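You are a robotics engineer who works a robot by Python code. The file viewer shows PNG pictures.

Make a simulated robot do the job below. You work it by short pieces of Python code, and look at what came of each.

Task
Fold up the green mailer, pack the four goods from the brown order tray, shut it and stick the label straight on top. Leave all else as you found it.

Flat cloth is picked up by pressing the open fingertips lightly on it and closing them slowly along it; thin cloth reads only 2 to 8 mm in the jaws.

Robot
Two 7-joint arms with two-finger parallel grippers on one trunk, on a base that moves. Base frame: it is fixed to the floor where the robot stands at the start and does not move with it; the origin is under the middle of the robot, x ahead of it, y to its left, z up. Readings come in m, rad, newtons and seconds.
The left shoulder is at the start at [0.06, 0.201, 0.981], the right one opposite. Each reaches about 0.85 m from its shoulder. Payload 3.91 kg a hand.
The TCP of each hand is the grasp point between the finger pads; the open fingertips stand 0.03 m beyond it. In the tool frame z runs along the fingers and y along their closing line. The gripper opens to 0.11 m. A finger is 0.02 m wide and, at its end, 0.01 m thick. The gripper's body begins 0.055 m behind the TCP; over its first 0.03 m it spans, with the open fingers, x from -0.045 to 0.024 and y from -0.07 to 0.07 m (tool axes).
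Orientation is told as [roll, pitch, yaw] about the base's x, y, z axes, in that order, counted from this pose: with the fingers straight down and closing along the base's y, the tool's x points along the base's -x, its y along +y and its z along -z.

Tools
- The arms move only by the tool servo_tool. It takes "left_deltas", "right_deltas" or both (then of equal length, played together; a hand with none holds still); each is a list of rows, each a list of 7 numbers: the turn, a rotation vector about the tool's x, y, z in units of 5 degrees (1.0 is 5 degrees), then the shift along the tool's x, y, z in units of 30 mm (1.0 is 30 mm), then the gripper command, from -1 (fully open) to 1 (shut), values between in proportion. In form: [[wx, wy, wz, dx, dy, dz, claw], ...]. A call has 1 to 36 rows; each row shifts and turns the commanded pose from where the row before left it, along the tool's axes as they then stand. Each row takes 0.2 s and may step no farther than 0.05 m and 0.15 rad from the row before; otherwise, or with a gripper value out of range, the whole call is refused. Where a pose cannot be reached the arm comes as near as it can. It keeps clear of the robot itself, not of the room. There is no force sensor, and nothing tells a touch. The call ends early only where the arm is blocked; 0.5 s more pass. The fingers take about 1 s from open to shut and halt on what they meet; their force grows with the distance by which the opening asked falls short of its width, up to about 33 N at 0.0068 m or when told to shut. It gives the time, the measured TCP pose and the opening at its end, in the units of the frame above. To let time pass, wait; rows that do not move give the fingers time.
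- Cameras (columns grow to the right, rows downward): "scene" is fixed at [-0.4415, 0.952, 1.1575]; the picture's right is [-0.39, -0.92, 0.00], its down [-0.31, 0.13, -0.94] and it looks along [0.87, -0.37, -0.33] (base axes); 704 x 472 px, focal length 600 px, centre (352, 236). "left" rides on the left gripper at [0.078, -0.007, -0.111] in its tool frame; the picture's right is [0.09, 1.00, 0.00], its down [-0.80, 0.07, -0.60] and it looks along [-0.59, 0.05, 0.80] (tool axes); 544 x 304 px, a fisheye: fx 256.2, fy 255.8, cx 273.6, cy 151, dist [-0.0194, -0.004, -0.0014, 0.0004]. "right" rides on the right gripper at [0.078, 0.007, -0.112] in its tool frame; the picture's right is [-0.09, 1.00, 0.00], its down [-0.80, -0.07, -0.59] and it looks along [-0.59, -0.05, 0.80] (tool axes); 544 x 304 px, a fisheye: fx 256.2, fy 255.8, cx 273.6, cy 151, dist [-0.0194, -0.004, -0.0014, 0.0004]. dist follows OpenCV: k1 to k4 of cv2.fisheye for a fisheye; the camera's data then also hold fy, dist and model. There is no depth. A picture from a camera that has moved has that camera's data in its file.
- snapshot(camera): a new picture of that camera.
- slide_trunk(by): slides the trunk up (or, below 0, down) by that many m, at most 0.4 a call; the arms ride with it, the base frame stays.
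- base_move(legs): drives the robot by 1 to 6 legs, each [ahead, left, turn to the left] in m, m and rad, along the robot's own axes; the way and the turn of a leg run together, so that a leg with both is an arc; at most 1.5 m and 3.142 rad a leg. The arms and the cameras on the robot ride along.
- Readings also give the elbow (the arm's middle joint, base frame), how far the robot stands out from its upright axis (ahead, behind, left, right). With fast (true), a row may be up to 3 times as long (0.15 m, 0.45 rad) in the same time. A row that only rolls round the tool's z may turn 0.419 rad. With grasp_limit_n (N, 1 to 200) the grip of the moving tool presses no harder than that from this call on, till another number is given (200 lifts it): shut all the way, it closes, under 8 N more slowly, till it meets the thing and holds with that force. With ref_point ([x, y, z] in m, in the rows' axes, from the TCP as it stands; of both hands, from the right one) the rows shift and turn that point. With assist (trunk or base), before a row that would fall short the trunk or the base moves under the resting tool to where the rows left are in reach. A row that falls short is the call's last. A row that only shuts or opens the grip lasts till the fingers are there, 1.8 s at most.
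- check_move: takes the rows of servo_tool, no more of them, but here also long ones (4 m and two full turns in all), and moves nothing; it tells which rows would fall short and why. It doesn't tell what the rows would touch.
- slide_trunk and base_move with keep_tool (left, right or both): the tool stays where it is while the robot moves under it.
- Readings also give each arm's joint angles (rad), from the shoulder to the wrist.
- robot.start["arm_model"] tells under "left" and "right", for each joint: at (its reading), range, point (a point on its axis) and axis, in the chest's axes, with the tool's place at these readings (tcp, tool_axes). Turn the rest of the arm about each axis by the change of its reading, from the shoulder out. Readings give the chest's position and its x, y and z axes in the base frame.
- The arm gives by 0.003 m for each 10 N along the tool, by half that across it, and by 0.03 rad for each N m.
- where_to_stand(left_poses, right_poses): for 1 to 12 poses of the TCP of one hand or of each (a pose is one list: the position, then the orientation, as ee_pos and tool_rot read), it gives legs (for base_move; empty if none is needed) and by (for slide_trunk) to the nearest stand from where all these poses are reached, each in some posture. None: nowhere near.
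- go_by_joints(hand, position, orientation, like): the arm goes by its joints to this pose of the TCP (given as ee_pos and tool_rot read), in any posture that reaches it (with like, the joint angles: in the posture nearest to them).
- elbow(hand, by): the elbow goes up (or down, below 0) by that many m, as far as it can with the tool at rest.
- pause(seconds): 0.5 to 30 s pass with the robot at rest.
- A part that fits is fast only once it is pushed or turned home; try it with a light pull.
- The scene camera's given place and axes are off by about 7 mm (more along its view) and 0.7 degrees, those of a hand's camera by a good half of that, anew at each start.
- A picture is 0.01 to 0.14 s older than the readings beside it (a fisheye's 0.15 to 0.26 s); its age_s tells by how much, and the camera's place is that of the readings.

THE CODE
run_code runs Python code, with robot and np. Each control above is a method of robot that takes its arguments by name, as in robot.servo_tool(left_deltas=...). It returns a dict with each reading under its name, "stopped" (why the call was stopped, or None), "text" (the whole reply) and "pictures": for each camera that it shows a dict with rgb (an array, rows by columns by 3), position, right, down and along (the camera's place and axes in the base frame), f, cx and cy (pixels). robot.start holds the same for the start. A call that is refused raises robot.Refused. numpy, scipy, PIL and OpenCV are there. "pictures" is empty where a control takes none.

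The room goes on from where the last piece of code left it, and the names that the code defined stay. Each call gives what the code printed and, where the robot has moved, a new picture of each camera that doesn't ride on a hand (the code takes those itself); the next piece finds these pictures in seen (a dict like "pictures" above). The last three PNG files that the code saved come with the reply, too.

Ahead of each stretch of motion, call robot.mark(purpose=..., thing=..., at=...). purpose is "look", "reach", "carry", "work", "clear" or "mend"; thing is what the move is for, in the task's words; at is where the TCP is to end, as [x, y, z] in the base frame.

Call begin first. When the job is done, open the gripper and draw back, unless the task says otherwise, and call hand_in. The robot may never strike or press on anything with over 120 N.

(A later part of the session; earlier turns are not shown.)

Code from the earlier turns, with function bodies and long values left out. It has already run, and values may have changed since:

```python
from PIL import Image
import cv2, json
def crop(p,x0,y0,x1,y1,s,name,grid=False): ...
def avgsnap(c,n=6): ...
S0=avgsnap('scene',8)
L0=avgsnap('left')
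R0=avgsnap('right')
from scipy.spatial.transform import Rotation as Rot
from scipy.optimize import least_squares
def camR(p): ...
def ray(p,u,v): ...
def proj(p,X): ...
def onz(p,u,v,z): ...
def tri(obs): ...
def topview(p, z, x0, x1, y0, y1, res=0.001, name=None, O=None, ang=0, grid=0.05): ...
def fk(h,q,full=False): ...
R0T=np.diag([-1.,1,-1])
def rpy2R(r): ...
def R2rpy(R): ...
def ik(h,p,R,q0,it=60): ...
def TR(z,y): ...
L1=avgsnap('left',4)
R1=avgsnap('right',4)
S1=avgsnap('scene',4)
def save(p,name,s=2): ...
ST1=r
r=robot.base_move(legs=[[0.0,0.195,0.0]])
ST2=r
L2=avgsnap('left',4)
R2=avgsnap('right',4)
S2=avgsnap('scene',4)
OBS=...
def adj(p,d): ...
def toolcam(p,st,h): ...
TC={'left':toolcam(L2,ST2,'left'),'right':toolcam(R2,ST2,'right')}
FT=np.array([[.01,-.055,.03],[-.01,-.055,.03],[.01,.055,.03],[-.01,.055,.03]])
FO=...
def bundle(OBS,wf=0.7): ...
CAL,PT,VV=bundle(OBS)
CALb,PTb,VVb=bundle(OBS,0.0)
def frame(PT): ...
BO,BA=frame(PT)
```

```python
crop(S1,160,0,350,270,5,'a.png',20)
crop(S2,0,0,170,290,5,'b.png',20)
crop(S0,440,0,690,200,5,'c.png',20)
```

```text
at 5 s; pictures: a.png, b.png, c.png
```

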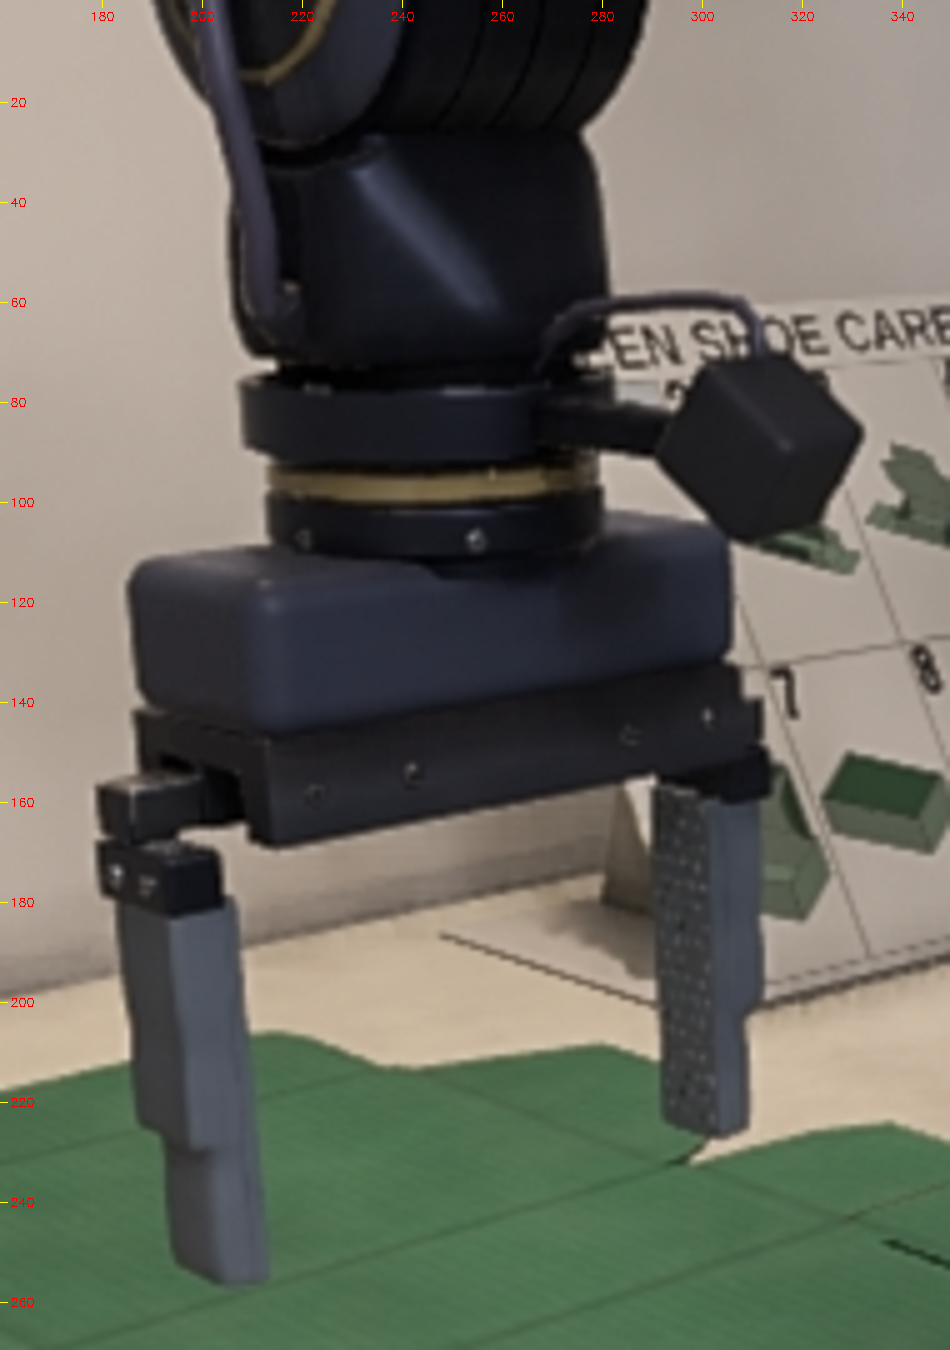

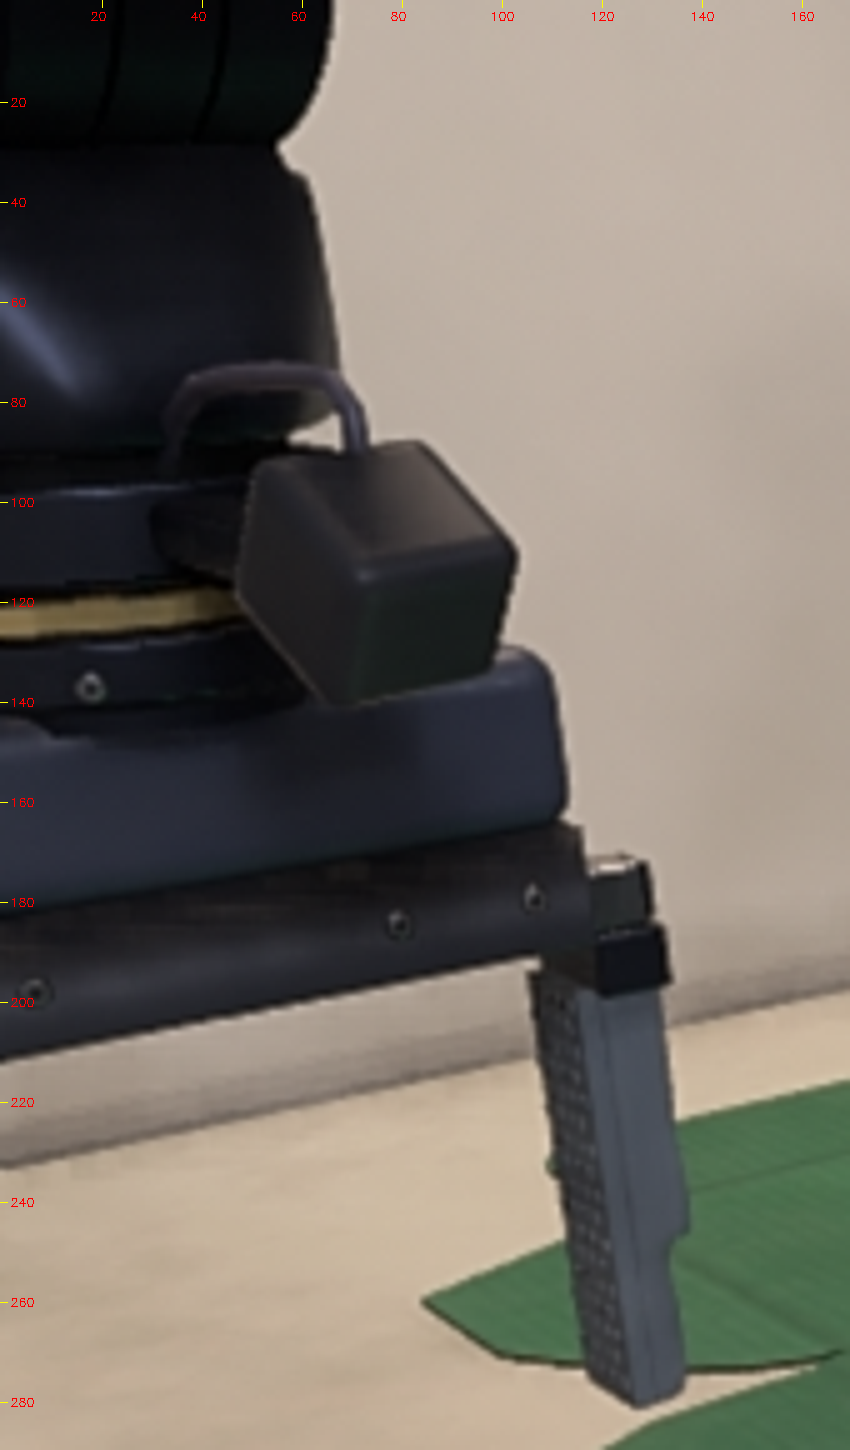

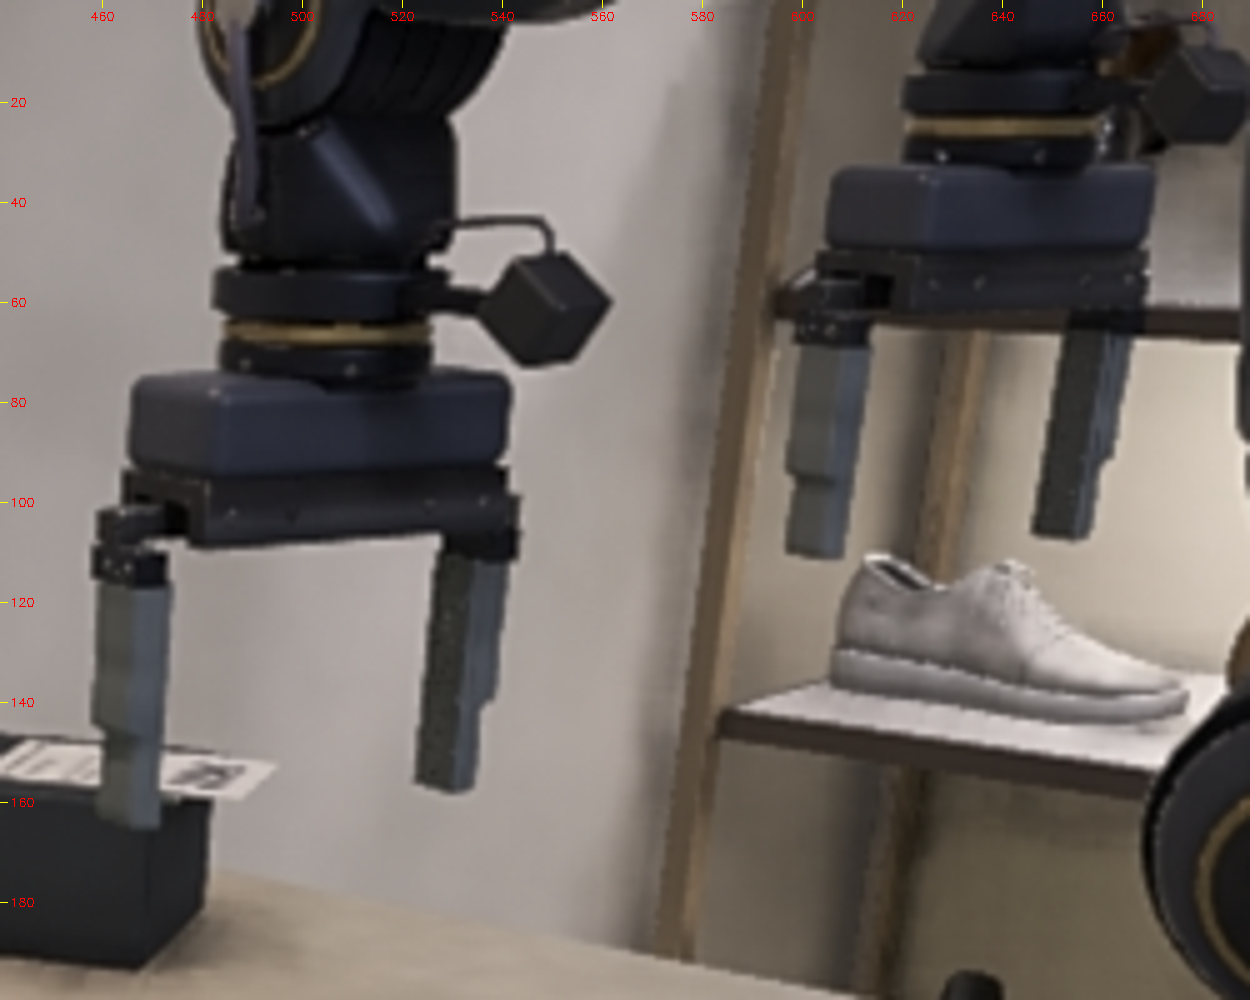

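```python
def tw(st,h,p): return np.array(st[h+'_ee_pos'])+rpy2R(st[h+'_tool_rot'])@np.array(p)
ST0=robot.start
KN=[(ST1,'left',(-.01,-.055),(292.1,223.9)),(ST1,'left',(.01,-.055),(301.5,227.1)),(ST1,'left',(.01,.055),(213.1,255.7)),
(ST2,'left',(-.01,-.055),(117.5,275.1)),(ST2,'left',(.01,-.055),(127.5,281.3)),
(ST0,'left',(-.01,-.055),(522.7,156.3)),(ST0,'left',(.01,-.055),(530.5,158.5)),(ST0,'left',(.01,.055),(471.5,165.1)),
(ST0,'right',(-.01,-.055),(645.9,106.1)),(ST0,'right',(.01,-.055),(653.1,107.7)),(ST0,'right',(.01,.055),(608.1,111.1))]
def bundle2(OBS,KN):
    names=sorted({k for v in OBS.values() for k in v[2]}); views=list(OBS)
    X0=np.array([tri([(v[0],*v[2][n]) for v in OBS.values() if n in v[2]])[0] for n in names])
    ci={'left':0,'right':1,'scene':2}; nv=6*len(views)
    def res(x):
        C=x[:18].reshape(3,6); V=x[18:18+nv].reshape(-1,6); X=x[18+nv:-2].reshape(-1,3); dl,dw=x[-2:]; out=[]
        for i,vn in enumerate(views):
            p,c,o=OBS[vn]; q=adj(p,C[ci[c]]+(V[i] if c!='scene' else 0))
            out.append(((proj(q,X[[names.index(n) for n in o]])-np.array(list(o.values())))/0.4).ravel())
            out.append(V[i]/np.r_[[0.0005]*3,[0.0015]*3])
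        for c in ci: out.append(C[ci[c]]/(np.r_[[0.007]*3,[0.012]*3] if c=='scene' else np.r_[[0.003]*3,[0.007]*3]))
        F=FT.copy(); F[:,2]+=dl; F[:,0]+=np.sign(F[:,0])*dw
        for h in TC: out.append(0.7*(proj(adj(TC[h],C[ci[h]]),F)-FO[h]).ravel())
        q=adj(S0,C[2])
        for st,h,(a,b),uv in KN: out.append((proj(q,tw(st,h,(a+np.sign(a)*dw,b,0.03+dl)))[0]-uv)/0.8)
        zs=[X[names.index(n),2] for n in ('sRF','sRB','sLF','sLB')]; out.append((zs-np.mean(zs))/0.0004)
        out.append([dl/0.002,dw/0.001])
        return np.concatenate(out)
    s=least_squares(res,np.r_[np.zeros(18+nv),X0.ravel(),0,0],x_scale=0.01)
    cov=np.linalg.inv(s.jac.T@s.jac); sd=np.sqrt(np.diag(cov))
    C=s.x[:18].reshape(3,6); X=s.x[18+nv:-2].reshape(-1,3)
    print('rms',np.sqrt(np.mean(s.fun**2)),'dl,dw',s.x[-2:],sd[-2:]); print(C.round(4)); print(sd[:18].reshape(3,6).round(4))
    for n,x,e in zip(names,X,sd[18+nv:-2].reshape(-1,3)): print(n,x.round(4),e.round(4))
    return {c:C[ci[c]] for c in ci},dict(zip(names,X)),dict(zip(views,s.x[18:18+nv].reshape(-1,6)))
CAL,PT,VV=bundle2(OBS,KN)
print(frame(PT))
for p in (L0,L1,L2,R0,R1,R2): pass
for p,st,h in ((L0,ST0,'left'),(L1,ST1,'left'),(L2,ST2,'left'),(R0,ST0,'right'),(R1,ST1,'right'),(R2,ST2,'right')): print(toolcam(p,st,h)['position'])
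r=robot.snapshot(camera='left'); print(r['text'])
```

```text
rms 0.6087452870335462 dl,dw [-0.0003 -0.001 ] [0.0015 0.0003]
[[ 0.0039 -0.0017 -0.0017  0.003   0.0049 -0.0032]
 [ 0.0003 -0.003  -0.0027 -0.0016 -0.0015 -0.0029]
 [ 0.0067  0.008  -0.0012 -0.0066  0.0027  0.003 ]]
[[0.0005 0.0011 0.0013 0.0037 0.0016 0.0013]
 [0.0006 0.0011 0.0013 0.0038 0.0019 0.0013]
 [0.0015 0.0023 0.0014 0.0026 0.0018 0.0023]]
eLF [0.0856 0.8417 0.7998] [0.0008 0.0004 0.0016]
eRF [0.2316 0.457  0.7998] [0.001  0.001  0.0017]
iLB [0.265  1.0109 0.8   ] [0.0012 0.0007 0.0018]
iLF [0.1191 0.9552 0.7997] [0.0009 0.0005 0.0016]
iRB [0.4765 0.4495 0.8012] [0.0011 0.0007 0.0017]
iRF [0.3303 0.3947 0.8007] [0.0008 0.0006 0.0016]
sLB [0.2958 0.832  0.801 ] [0.001  0.0005 0.0016]
sLF [0.2124 0.8006 0.8009] [0.0008 0.0005 0.0016]
sRB [0.3819 0.6036 0.8011] [0.001  0.0006 0.0016]
sRF [0.2987 0.5725 0.801 ] [0.0008 0.0005 0.0016]
(array([0.2972, 0.7022, 0.801 ]), np.float64(0.36024227905414286))
[ 0.0772 -0.0069 -0.1099]
[ 0.0767 -0.007  -0.1099]
[ 0.0776 -0.0068 -0.1099]
[ 0.0781  0.0087 -0.111 ]
[ 0.0781  0.0068 -0.1114]
[ 0.0772  0.0067 -0.1108]
taken
at 5 s; pictures: none, as the robot has not moved
```

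```python
from scipy.spatial.transform import Slerp
from scipy.interpolate import PchipInterpolator
BO=np.array([0.2975,0.7021,0.800]); BA=0.360
RB=Rot.from_euler('z',BA).as_matrix()
def W(p): return BO+RB@np.array(p,float)
def Bf(P): return (np.array(P,float)-BO)@RB
D=np.deg2rad
def ori(yaw=0,tu=0,tv=0):
    # hand down, yawed; then tips swung towards +u by tu, towards +v by tv (deg). box frame
    return Rot.from_euler('x',D(tv)).as_matrix()@Rot.from_euler('y',-D(tu)).as_matrix()@Rot.from_euler('z',D(yaw)).as_matrix()@R0T
def pose(pt,R,w,off=(0,0,0.03)):
    # pose whose tool point `off` lies at pt (box frame); w = opening
    return (np.array(pt,float)-R@np.array(off,float),R,w)
def meas(r,h): return (Bf(r[h+'_ee_pos']),RB.T@rpy2R(r[h+'_tool_rot']),r[h+'_width'])
CMD={h:(meas(ST2,h)[0],meas(ST2,h)[1],0.11) for h in ('left','right')}
LAST=ST2
def rows_for(h,ps,start=None):
    p0,Ra,_=start or CMD[h]; rows=[]
    for p,R,w in ps:
        rv=Rot.from_matrix(Ra.T@R).as_rotvec(); d=Ra.T@(p-p0)
        rows.append([*(rv/D(5)),*(d/0.03),float(np.clip(1-2*w/0.11,-1,1))]); p0,Ra=p,R
    return [[float(x) for x in r] for r in rows]
def path(start,wps,n=None,vmax=0.035,wmax=0.12,ease=True):
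    # smooth path through waypoints -> list of per-row poses
    P=[start]+list(wps)
    L=[max(np.linalg.norm(b[0]-a[0])/vmax,Rot.from_matrix(a[1].T@b[1]).magnitude()/wmax,abs(b[2]-a[2])/0.03,1e-3) for a,b in zip(P[:-1],P[1:])]
    s=np.r_[0,np.cumsum(L)]
    if n is None: n=max(1,int(np.ceil(s[-1]*(1.2 if ease else 1))))
    t=np.arange(1,n+1)/n
    if ease and n>2: t=0.5*t+0.5*(t*t*(3-2*t))
    t=np.clip(t*s[-1],0,s[-1])
    pp=PchipInterpolator(s,np.array([a[0] for a in P]))(t) if len(P)>2 else np.array([np.interp(t,s,[a[0][k] for a in P]) for k in range(3)]).T
    RR=Slerp(s,Rot.from_matrix([a[1] for a in P]))(t).as_matrix(); ww=np.interp(t,s,[a[2] for a in P])
    return list(zip(pp,RR,ww))
def pad(L,R):
    n=max(len(L),len(R)); 
    if L: L=list(L)+[L[-1]]*(n-len(L))
    if R: R=list(R)+[R[-1]]*(n-len(R))
    return L,R
def report(r):
    for h in ('left','right'):
        p,R,w=meas(r,h); c=CMD[h]
        print(f"{h:5s} tip {(p+R[:,2]*0.03).round(4)} err_mm {((p-c[0])*1000).round(1)} rot_deg {np.rad2deg(Rot.from_matrix(R@c[1].T).as_rotvec()).round(1)} w {w} q {np.round(r[h+'_joint angles'],2)}")
    print('t',r['time'],'stopped',r['stopped'],'chest z',r['chest position'][2])
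    std=('time','left_','right_','trunk','robot x','stands','chest')
    ex=[l for l in r['text'].split('\n') if not l.startswith(std)]
    if ex: print('TEXT:',ex)
def check(L=(),R=()):
    L,R=pad(list(L),list(R)); kw={}
    if L: kw['left_deltas']=rows_for('left',L[:36])
    if R: kw['right_deltas']=rows_for('right',R[:36])
    print(max(len(L),len(R)),'rows:',robot.check_move(**kw)['text'])
def go(L=(),R=(),quiet=False,**kw0):
    global LAST
    L,R=pad(list(L),list(R)); n=max(len(L),len(R))
    for i in range(0,n,36):
        kw=dict(kw0)
        if L: kw['left_deltas']=rows_for('left',L[i:i+36])
        if R: kw['right_deltas']=rows_for('right',R[i:i+36])
        r=robot.servo_tool(**kw); LAST=r
        if L: CMD['left']=L[i:i+36][-1]
        if R: CMD['right']=R[i:i+36][-1]
        if r['stopped']: break
    if not quiet or r['stopped']: report(r)
    return r
def mark(purpose,thing,ps): robot.mark(purpose=purpose,thing=thing,at=[float(x) for x in W(ps[0]).round(3)])
def cam(c,n=3):
    p=avgsnap(c,n); q=adj(p,CAL[c]); 
    q['position']=Bf(q['position'])
    for k in ('right','down','along'): q[k]=q[k]@RB
    return q
def look(cs=('left','right'),s=2):
    out={c:cam(c) for c in cs}
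    for c in cs: save(out[c],c+'.png',s)
    return out
print(CMD)
pinA=pose((0.015,0.06,0.02),ori(),0.09)
fw0=pose((-0.176,-0.05,0.02),ori(0,-3),0.0,off=(-0.01,0,0.03))
Lp=path(CMD['left'],[pose((-0.02,0.13,0.09),ori(),0.095),pinA]); Rp=path(CMD['right'],[pose((-0.165,-0.045,0.08),ori(0,-2),0.02),fw0],n=len(Lp))
check(Lp,Rp)
```

```text
{'left': (array([-0.1282,  0.3595,  0.1689]), array([[-0.9999, -0.012 , -0.003 ],
       [-0.012 ,  0.9999, -0.    ],
       [ 0.003 ,  0.    , -1.    ]]), 0.11), 'right': (array([-0.0701,  0.0369,  0.2243]), array([[-0.9999, -0.011 , -0.002 ],
       [-0.011 ,  0.9999, -0.001 ],
       [ 0.002 , -0.001 , -1.    ]]), 0.11)}
13 rows: every row is in reach
at 5 s; pictures: scene
```

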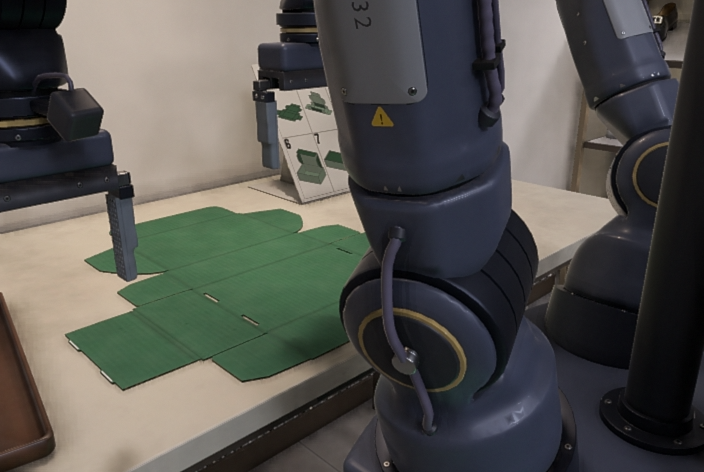

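```python
fw0=pose((-0.173,-0.05,0.02),ori(0,-3),0.02,off=(-0.01,0,0.03))
Rp=path(CMD['right'],[pose((-0.165,-0.045,0.08),ori(0,-2),0.04),fw0],n=len(Lp))
mark('reach','green mailer front wall',fw0)
r=go(Lp,Rp)
V=look()
```

```text
left  tip [0.0134 0.0568 0.0217] err_mm [-1.6 -3.2  1.7] rot_deg [0.  0.  0.1] w 0.09 q [-0.23  0.72  0.2   1.71 -0.57  0.95  0.77]
right tip [-0.1828 -0.0501  0.0208] err_mm [0.2 0.  0.3] rot_deg [-0.2 -0.   0.2] w 0.0199 q [-0.27  0.51  0.48  2.27 -0.65  0.81  1.3 ]
t 8.5 stopped None chest z 0.9815
TEXT: ["left joints allow a turn about the tool's z of: [4.189, -3.316]", "right joints allow a turn about the tool's z of: [2.967, -4.887]"]
at 8 s; pictures: scene, left.png, right.png
```

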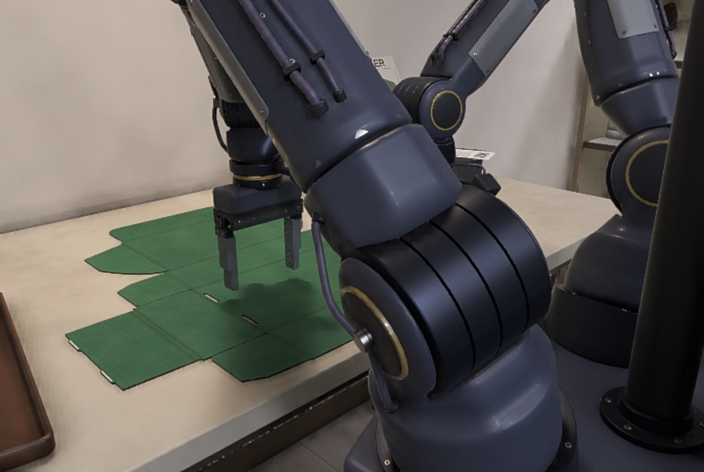

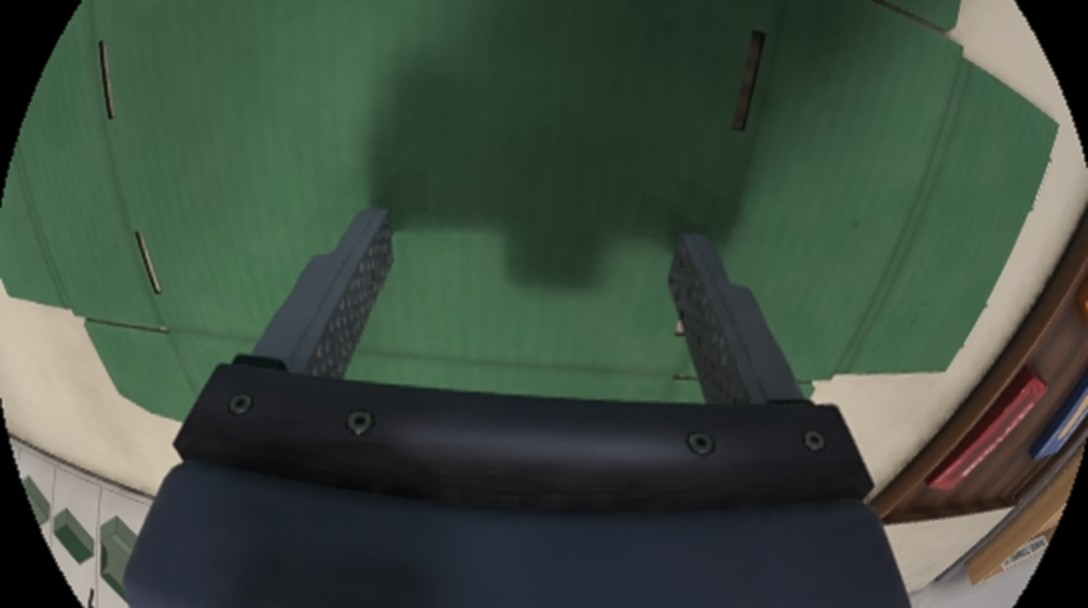

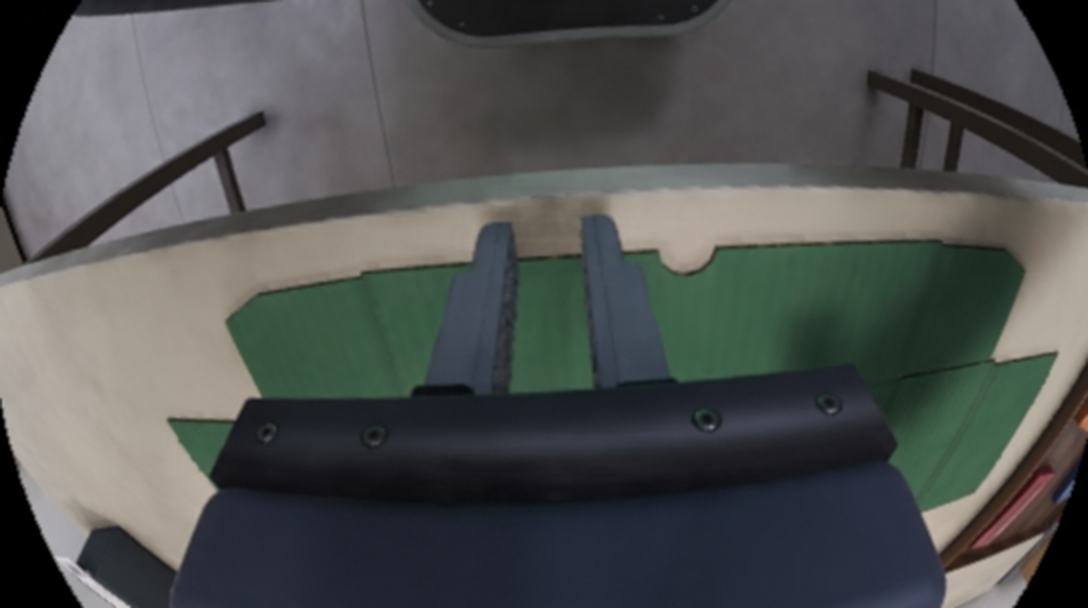

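```python
UF,UB,VS,VE=-0.0835,0.0855,0.128,0.126
HF,HB,HS,ST_,HI=0.083,0.0845,0.084,0.007,0.081
def hinge(p,ax,deg):
    R=Rot.from_rotvec(np.array(ax,float)*D(deg)).as_matrix(); T=np.eye(4); T[:3,:3]=R; T[:3,3]=np.array(p)-R@np.array(p); return T
def model(a):
    g=lambda k:a.get(k,0.)
    T0=np.eye(4); T0[:3,:3]=Rot.from_euler('z',D(g('yaw'))).as_matrix(); T0[:3,3]=[g('du'),g('dv'),g('dz')]
    out={}
    def add(n,T,pts): out[n]=(np.c_[np.array(pts),np.zeros(len(pts)),np.ones(len(pts))]@T.T)[:,:3]
    add('base',T0,[(UF,-VS),(UF,VS),(UB,VS),(UB,-VS)])
    Tf=T0@hinge((UF,0,0),(0,1,0),g('f')); add('f',Tf,[(UF,-VE),(UF-HF,-VE),(UF-HF,-.011),(UF-HF+.011,0),(UF-HF,.011),(UF-HF,VE),(UF,VE)])
    Tb=T0@hinge((UB,0,0),(0,-1,0),g('b')); add('b',Tb,[(UB,-VE),(UB+HB,-VE),(UB+HB,VE),(UB,VE)])
    UL=UB+HB
    Tl=Tb@hinge((UL,0,0),(0,-1,0),g('lid')); add('lid',Tl,[(UL,-.118),(UL+.165,-.118),(UL+.165,.118),(UL,.118)])
    Tt=Tl@hinge((UL+.165,0,0),(0,-1,0),g('tuck')); add('tuck',Tt,[(.335,-.113),(.395,-.113),(.406,-.108),(.41,-.098),(.41,.098),(.406,.108),(.395,.113),(.335,.113)])
    for s,n in ((1,'L'),(-1,'R')):
        T=Tf@hinge((0,s*VE,0),(s,0,0),g('ef'+n)); add('ef'+n,T,[(UF-.003,s*VE),(UF-.003,s*.205),(-.149,s*.205),(-.1605,s*.181),(-.1645,s*VE)])
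        T=Tb@hinge((0,s*VE,0),(s,0,0),g('eb'+n)); add('eb'+n,T,[(UB+.003,s*VE),(UB+.003,s*.205),(.151,s*.205),(.1625,s*.181),(.1665,s*VE)])
        To=T0@hinge((0,s*VS,0),(s,0,0),g('o'+n)); add('o'+n,To,[(UF-.001,s*VS),(UF-.001,s*.212),(UB+.001,s*.212),(UB+.001,s*VS)])
        Ts=To@hinge((0,s*.212,0),(s,0,0),g('s'+n)); Ti=Ts@hinge((0,s*.219,0),(s,0,0),g('i'+n))
        add('i'+n,Ti,[(-.0805,s*.219),(-.0775,s*.300),(.0795,s*.300),(.0825,s*.219)])
        T=Tl@hinge((0,s*.118,0),(s,0,0),g('d'+n)); add('d'+n,T,[(.171,s*.118),(.18,s*.143),(.207,s*.172),(.24,s*.192),(.30,s*.192),(.325,s*.118)])
        for k,(u0,u1) in (('F',(-.062,-.027)),('B',(.027,.062))): add('slot'+n+k,T0,[(u0,s*.1195),(u1,s*.1195),(u1,s*.1245),(u0,s*.1245)])
    return out
def overlay(p,a,name,s=2,box=None,only=None):
    x0,y0,x1,y1=box or (0,0,p['rgb'].shape[1],p['rgb'].shape[0])
    im=np.array(Image.fromarray(p['rgb'][y0:y1,x0:x1]).resize(((x1-x0)*s,(y1-y0)*s),Image.BICUBIC))
    for n,P in model(a).items():
        if only and n not in only: continue
        Q=np.concatenate([np.linspace(P[i],P[(i+1)%len(P)],max(2,int(np.linalg.norm(P[i]-P[(i+1)%len(P)])/0.004))) for i in range(len(P))])
        Q=Q[((Q-p['position'])@camR(p))[:,2]>0.0]
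        if len(Q)==0: continue
        for u,v in proj(p,Q): 
            if abs(u)<5000 and abs(v)<5000: cv2.circle(im,(int(round((u-x0+.5)*s-.5)),int(round((v-y0+.5)*s-.5))),1,(255,40,40),-1)
    Image.fromarray(im).save(name)
A={}
overlay(V['left'],A,'a.png',3); overlay(V['right'],A,'b.png',3)
r=robot.snapshot(camera='left'); print(r.keys())
```

```text
dict_keys(['stopped', 'text', 'taken', 'pictures'])
at 8 s; pictures: a.png, b.png
```

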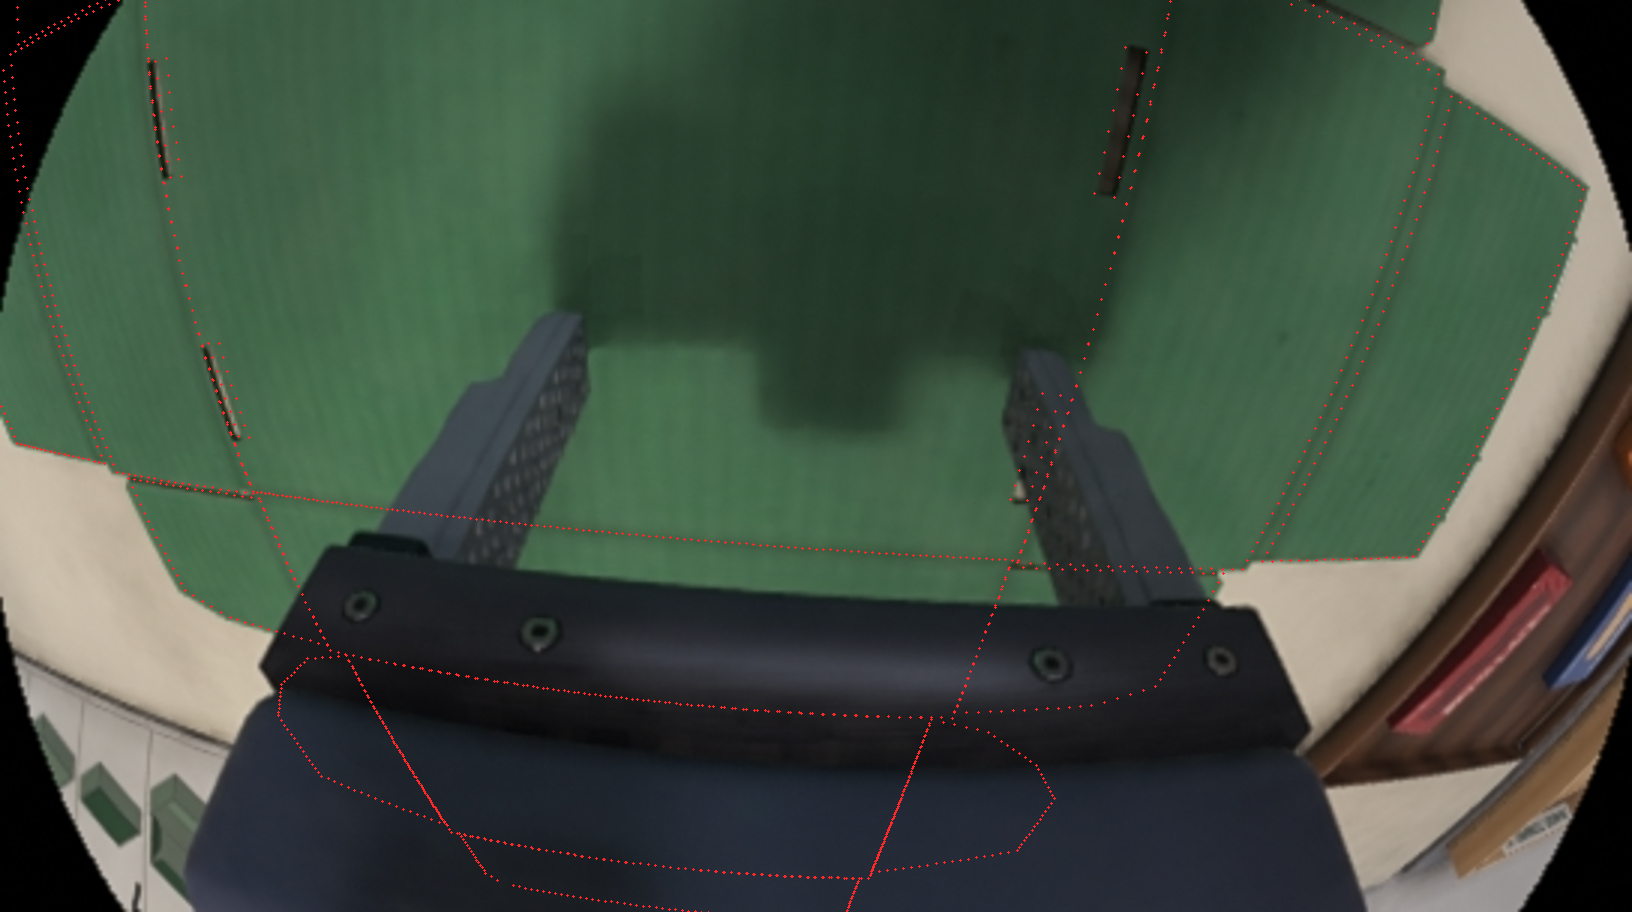

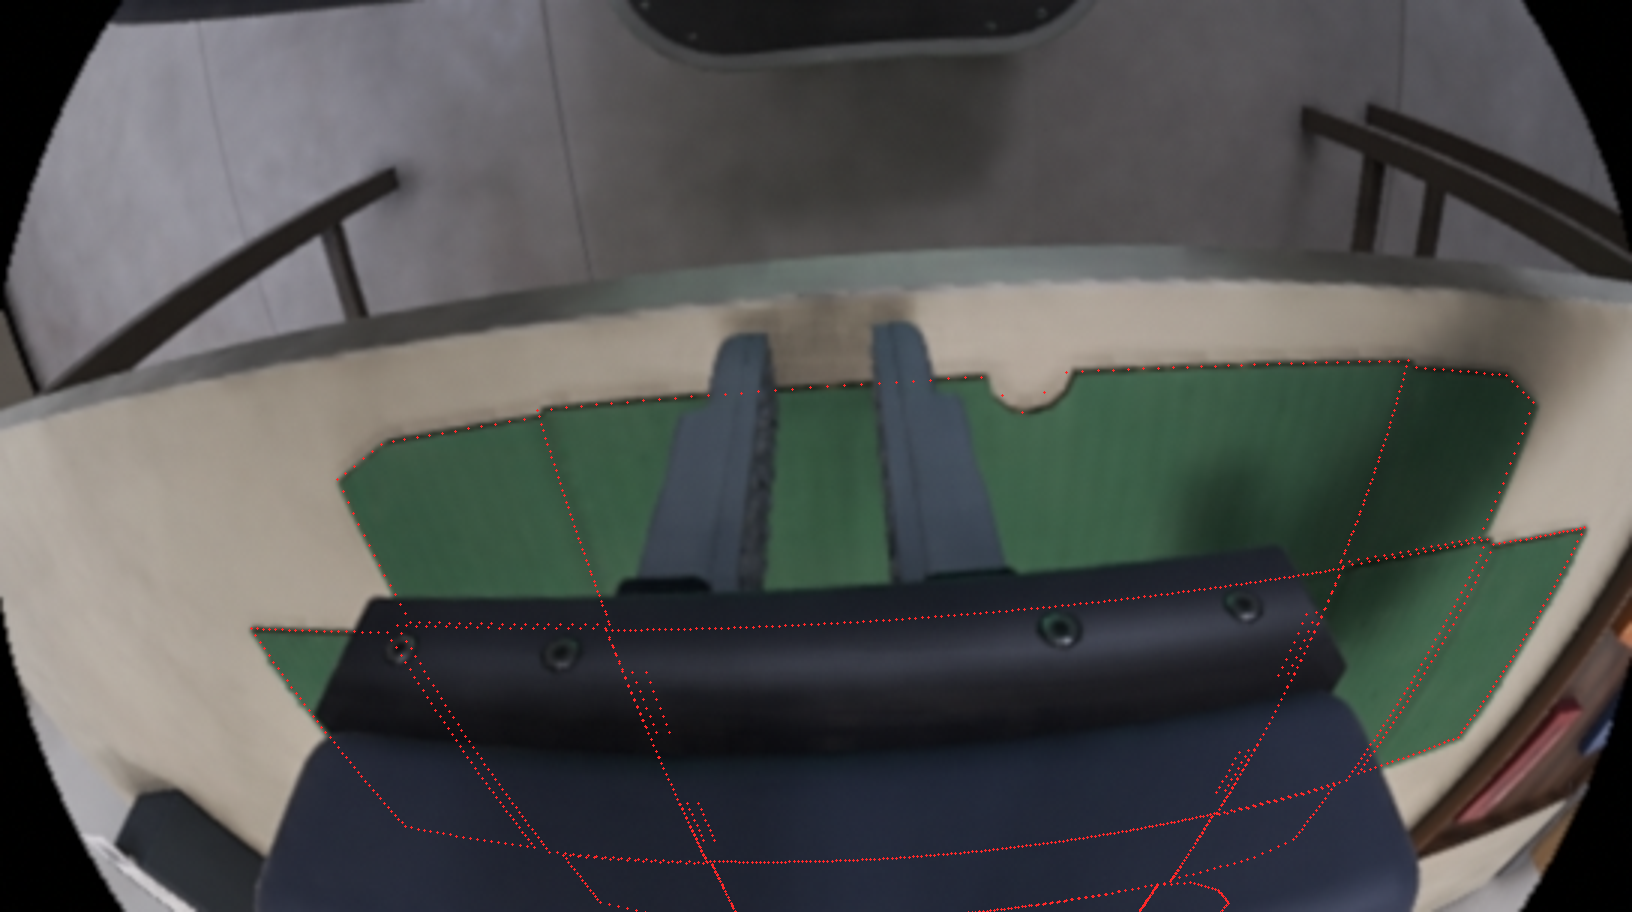

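```python
pinA=pose((0.015,0.06,-0.0055),ori(),0.09)
fw1=pose((-0.171,-0.05,-0.003),ori(0,-3),0.02,off=(-0.01,0,0.03))
mark('reach','green mailer front wall',fw1)
r=go(path(CMD['left'],[pinA],n=4),path(CMD['right'],[fw1],n=4))
V=look(); overlay(V['right'],A,'b.png',5,(180,60,380,220))
```

```text
left  tip [0.0145 0.0579 0.0029] err_mm [-0.6 -2.1  8.4] rot_deg [ 0.  -0.1  0.1] w 0.0899 q [-0.23  0.76  0.18  1.72 -0.59  0.9   0.78]
right tip [-0.1806 -0.0503  0.0002] err_mm [ 0.2 -0.3  2.7] rot_deg [ 0.  -0.4  0.1] w 0.0199 q [-0.29  0.57  0.43  2.28 -0.72  0.74  1.35]
t 9.6 stopped None chest z 0.982
TEXT: ["left joints allow a turn about the tool's z of: [4.189, -3.316]", "right joints allow a turn about the tool's z of: [3.142, -4.887]"]
at 10 s; pictures: scene, left.png, right.png, b.png
```

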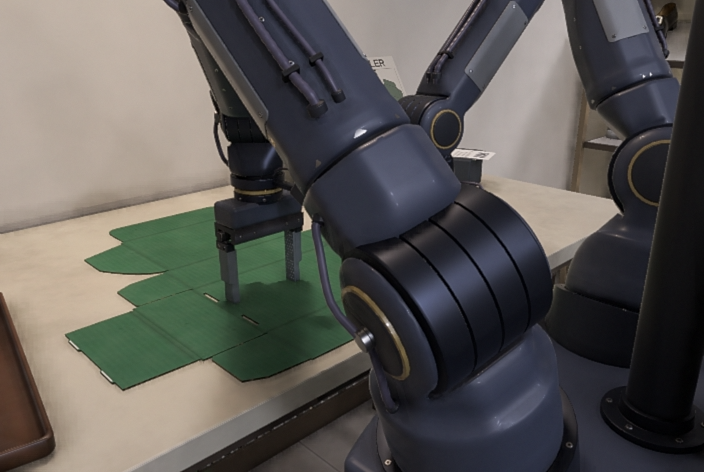

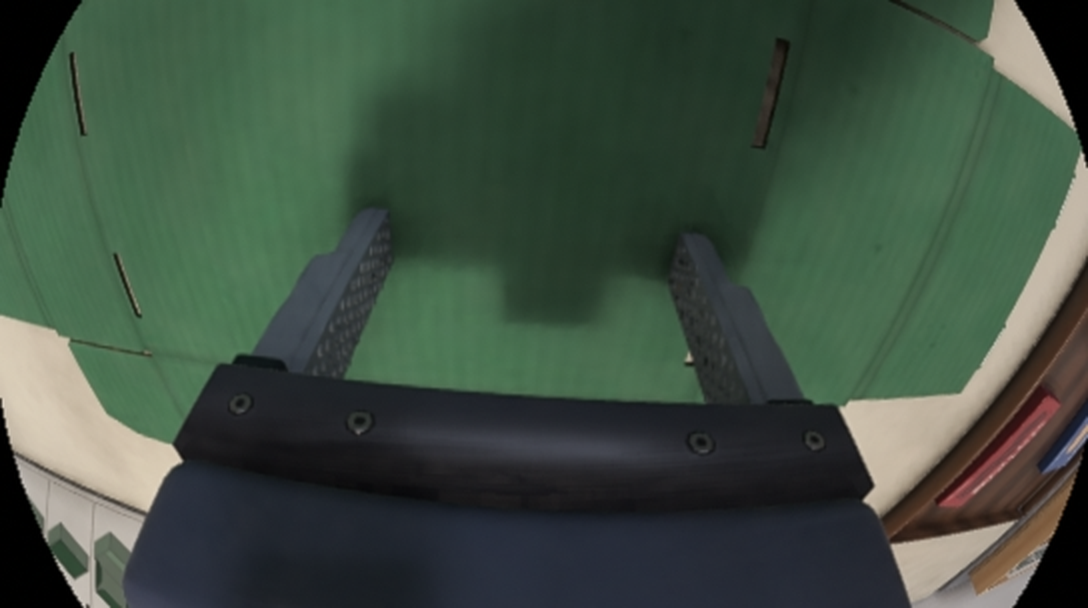

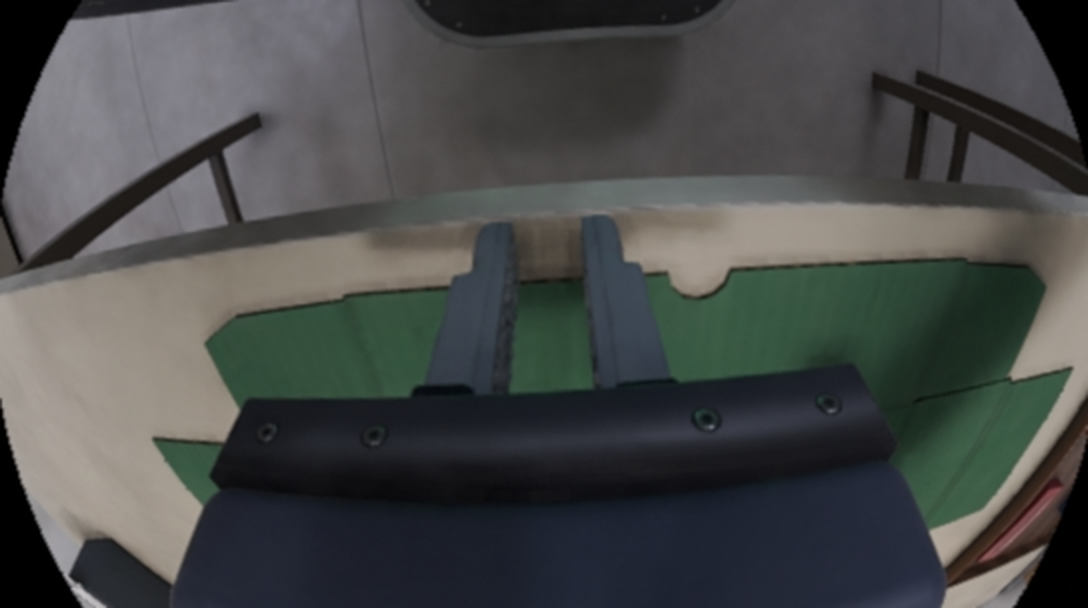

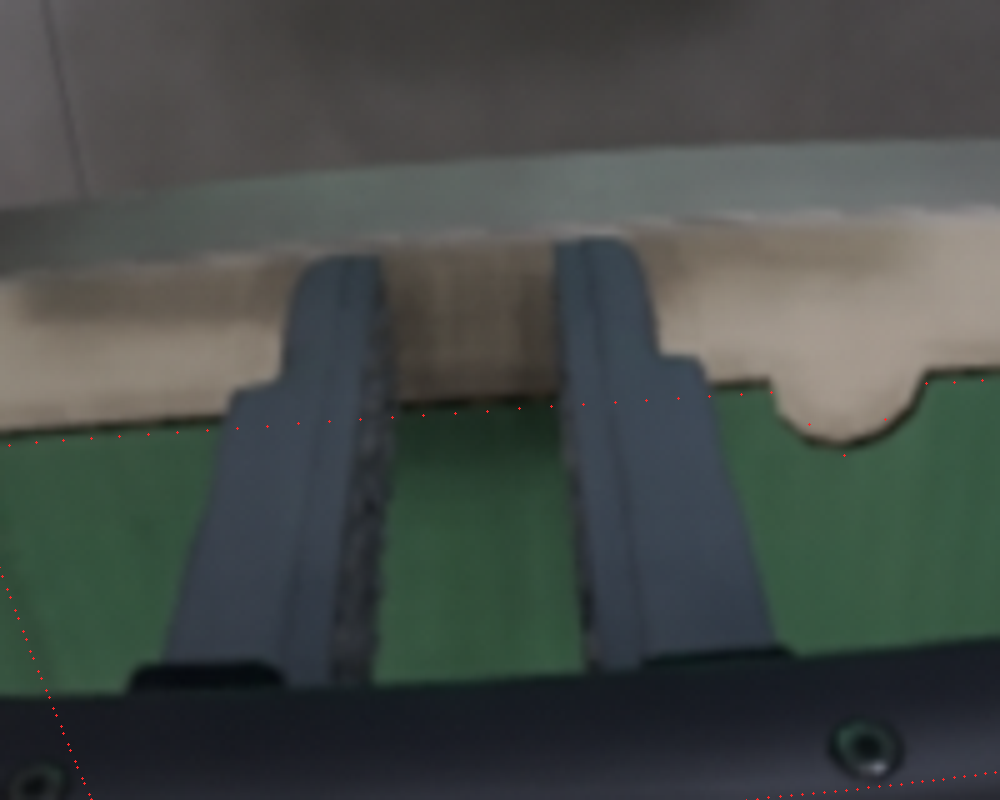

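```python
def fw(th,r,t,v=-0.05,w=0.02):
    return pose((UF-r*np.cos(D(th)),v,0.0+r*np.sin(D(th))),ori(0,t),w,off=(-0.01,0,0.03))
Rp=[pose((-0.168,-0.05,-0.001),ori(0,-3),0.02,off=(-0.01,0,0.03)),pose((-0.165,-0.05,-0.001),ori(0,-3),0.02,off=(-0.01,0,0.03))]
Rp+=[Rp[-1]]
Rp+=[fw(*a) for a in [(3,.0815,-3),(9,.0815,-1),(16,.0815,4),(24,.0815,10),(32,.081,16),(40,.080,22),(48,.077,27),(56,.072,30)]]
check(R=Rp)
mark('work','green mailer front wall',Rp[-1])
r=go(R=Rp)
V=look()
```

```text
11 rows: every row is in reach
left  tip [0.0156 0.0567 0.0034] err_mm [ 0.6 -3.3  8.9] rot_deg [ 0.  -0.2  0.1] w 0.0899 q [-0.23  0.76  0.18  1.71 -0.59  0.91  0.78]
right tip [-0.1316 -0.0495  0.0555] err_mm [0.8 0.4 0.8] rot_deg [0.1 0.1 0.2] w 0.0199 q [-0.65  0.38  0.3   2.45 -1.31  0.76  2.02]
t 12.5 stopped None chest z 0.9816
TEXT: ["right joints allow a turn about the tool's z of: [1.047, -5.061]"]
at 13 s; pictures: scene, left.png, right.png
```

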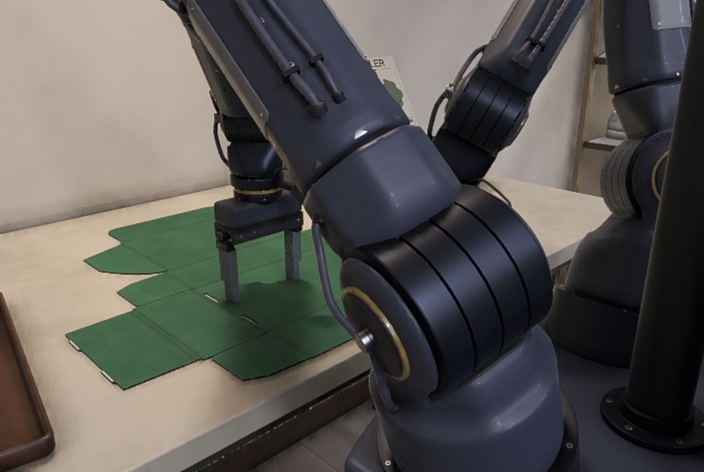

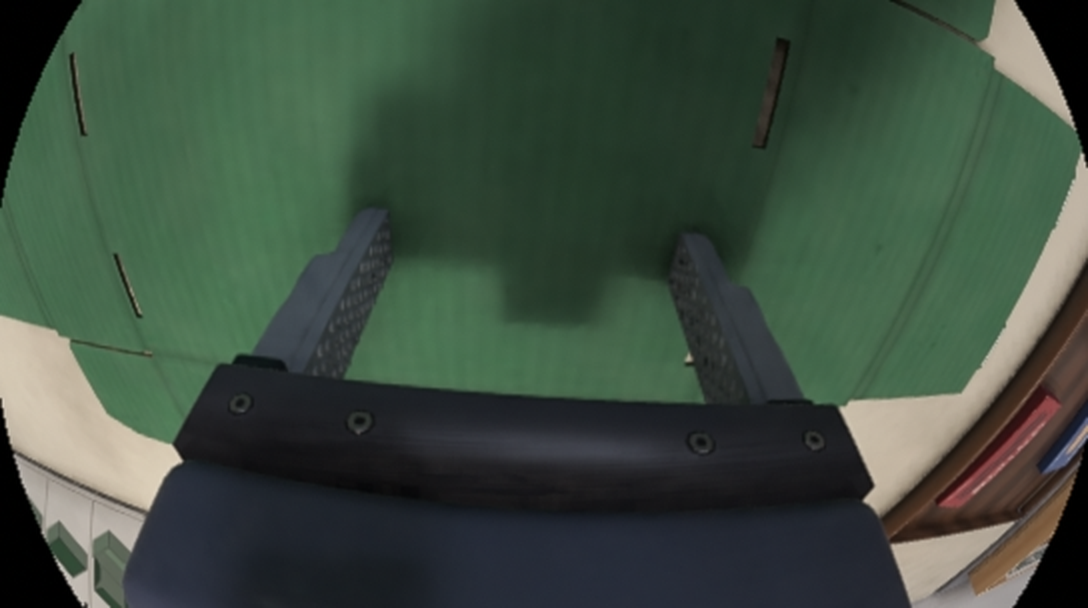

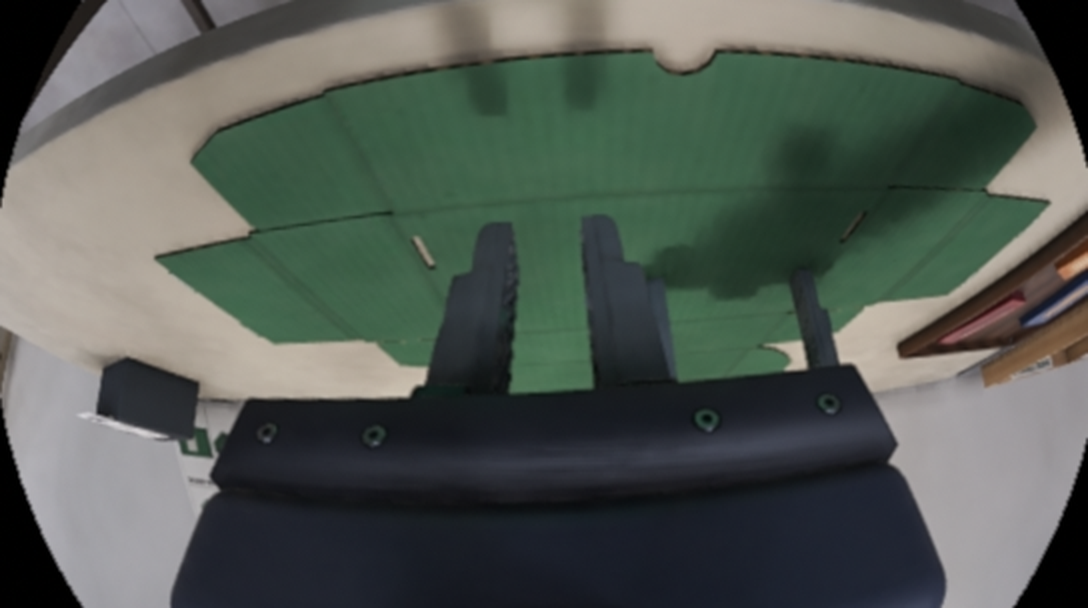

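```python
Sc=cam('scene',6)
crop(Sc,190,310,370,400,7,'a.png',10); crop(S2,190,310,370,400,7,'b.png',10)
overlay(V['right'],A,'c.png',3)
```

```text
at 13 s; pictures: a.png, b.png, c.png
```

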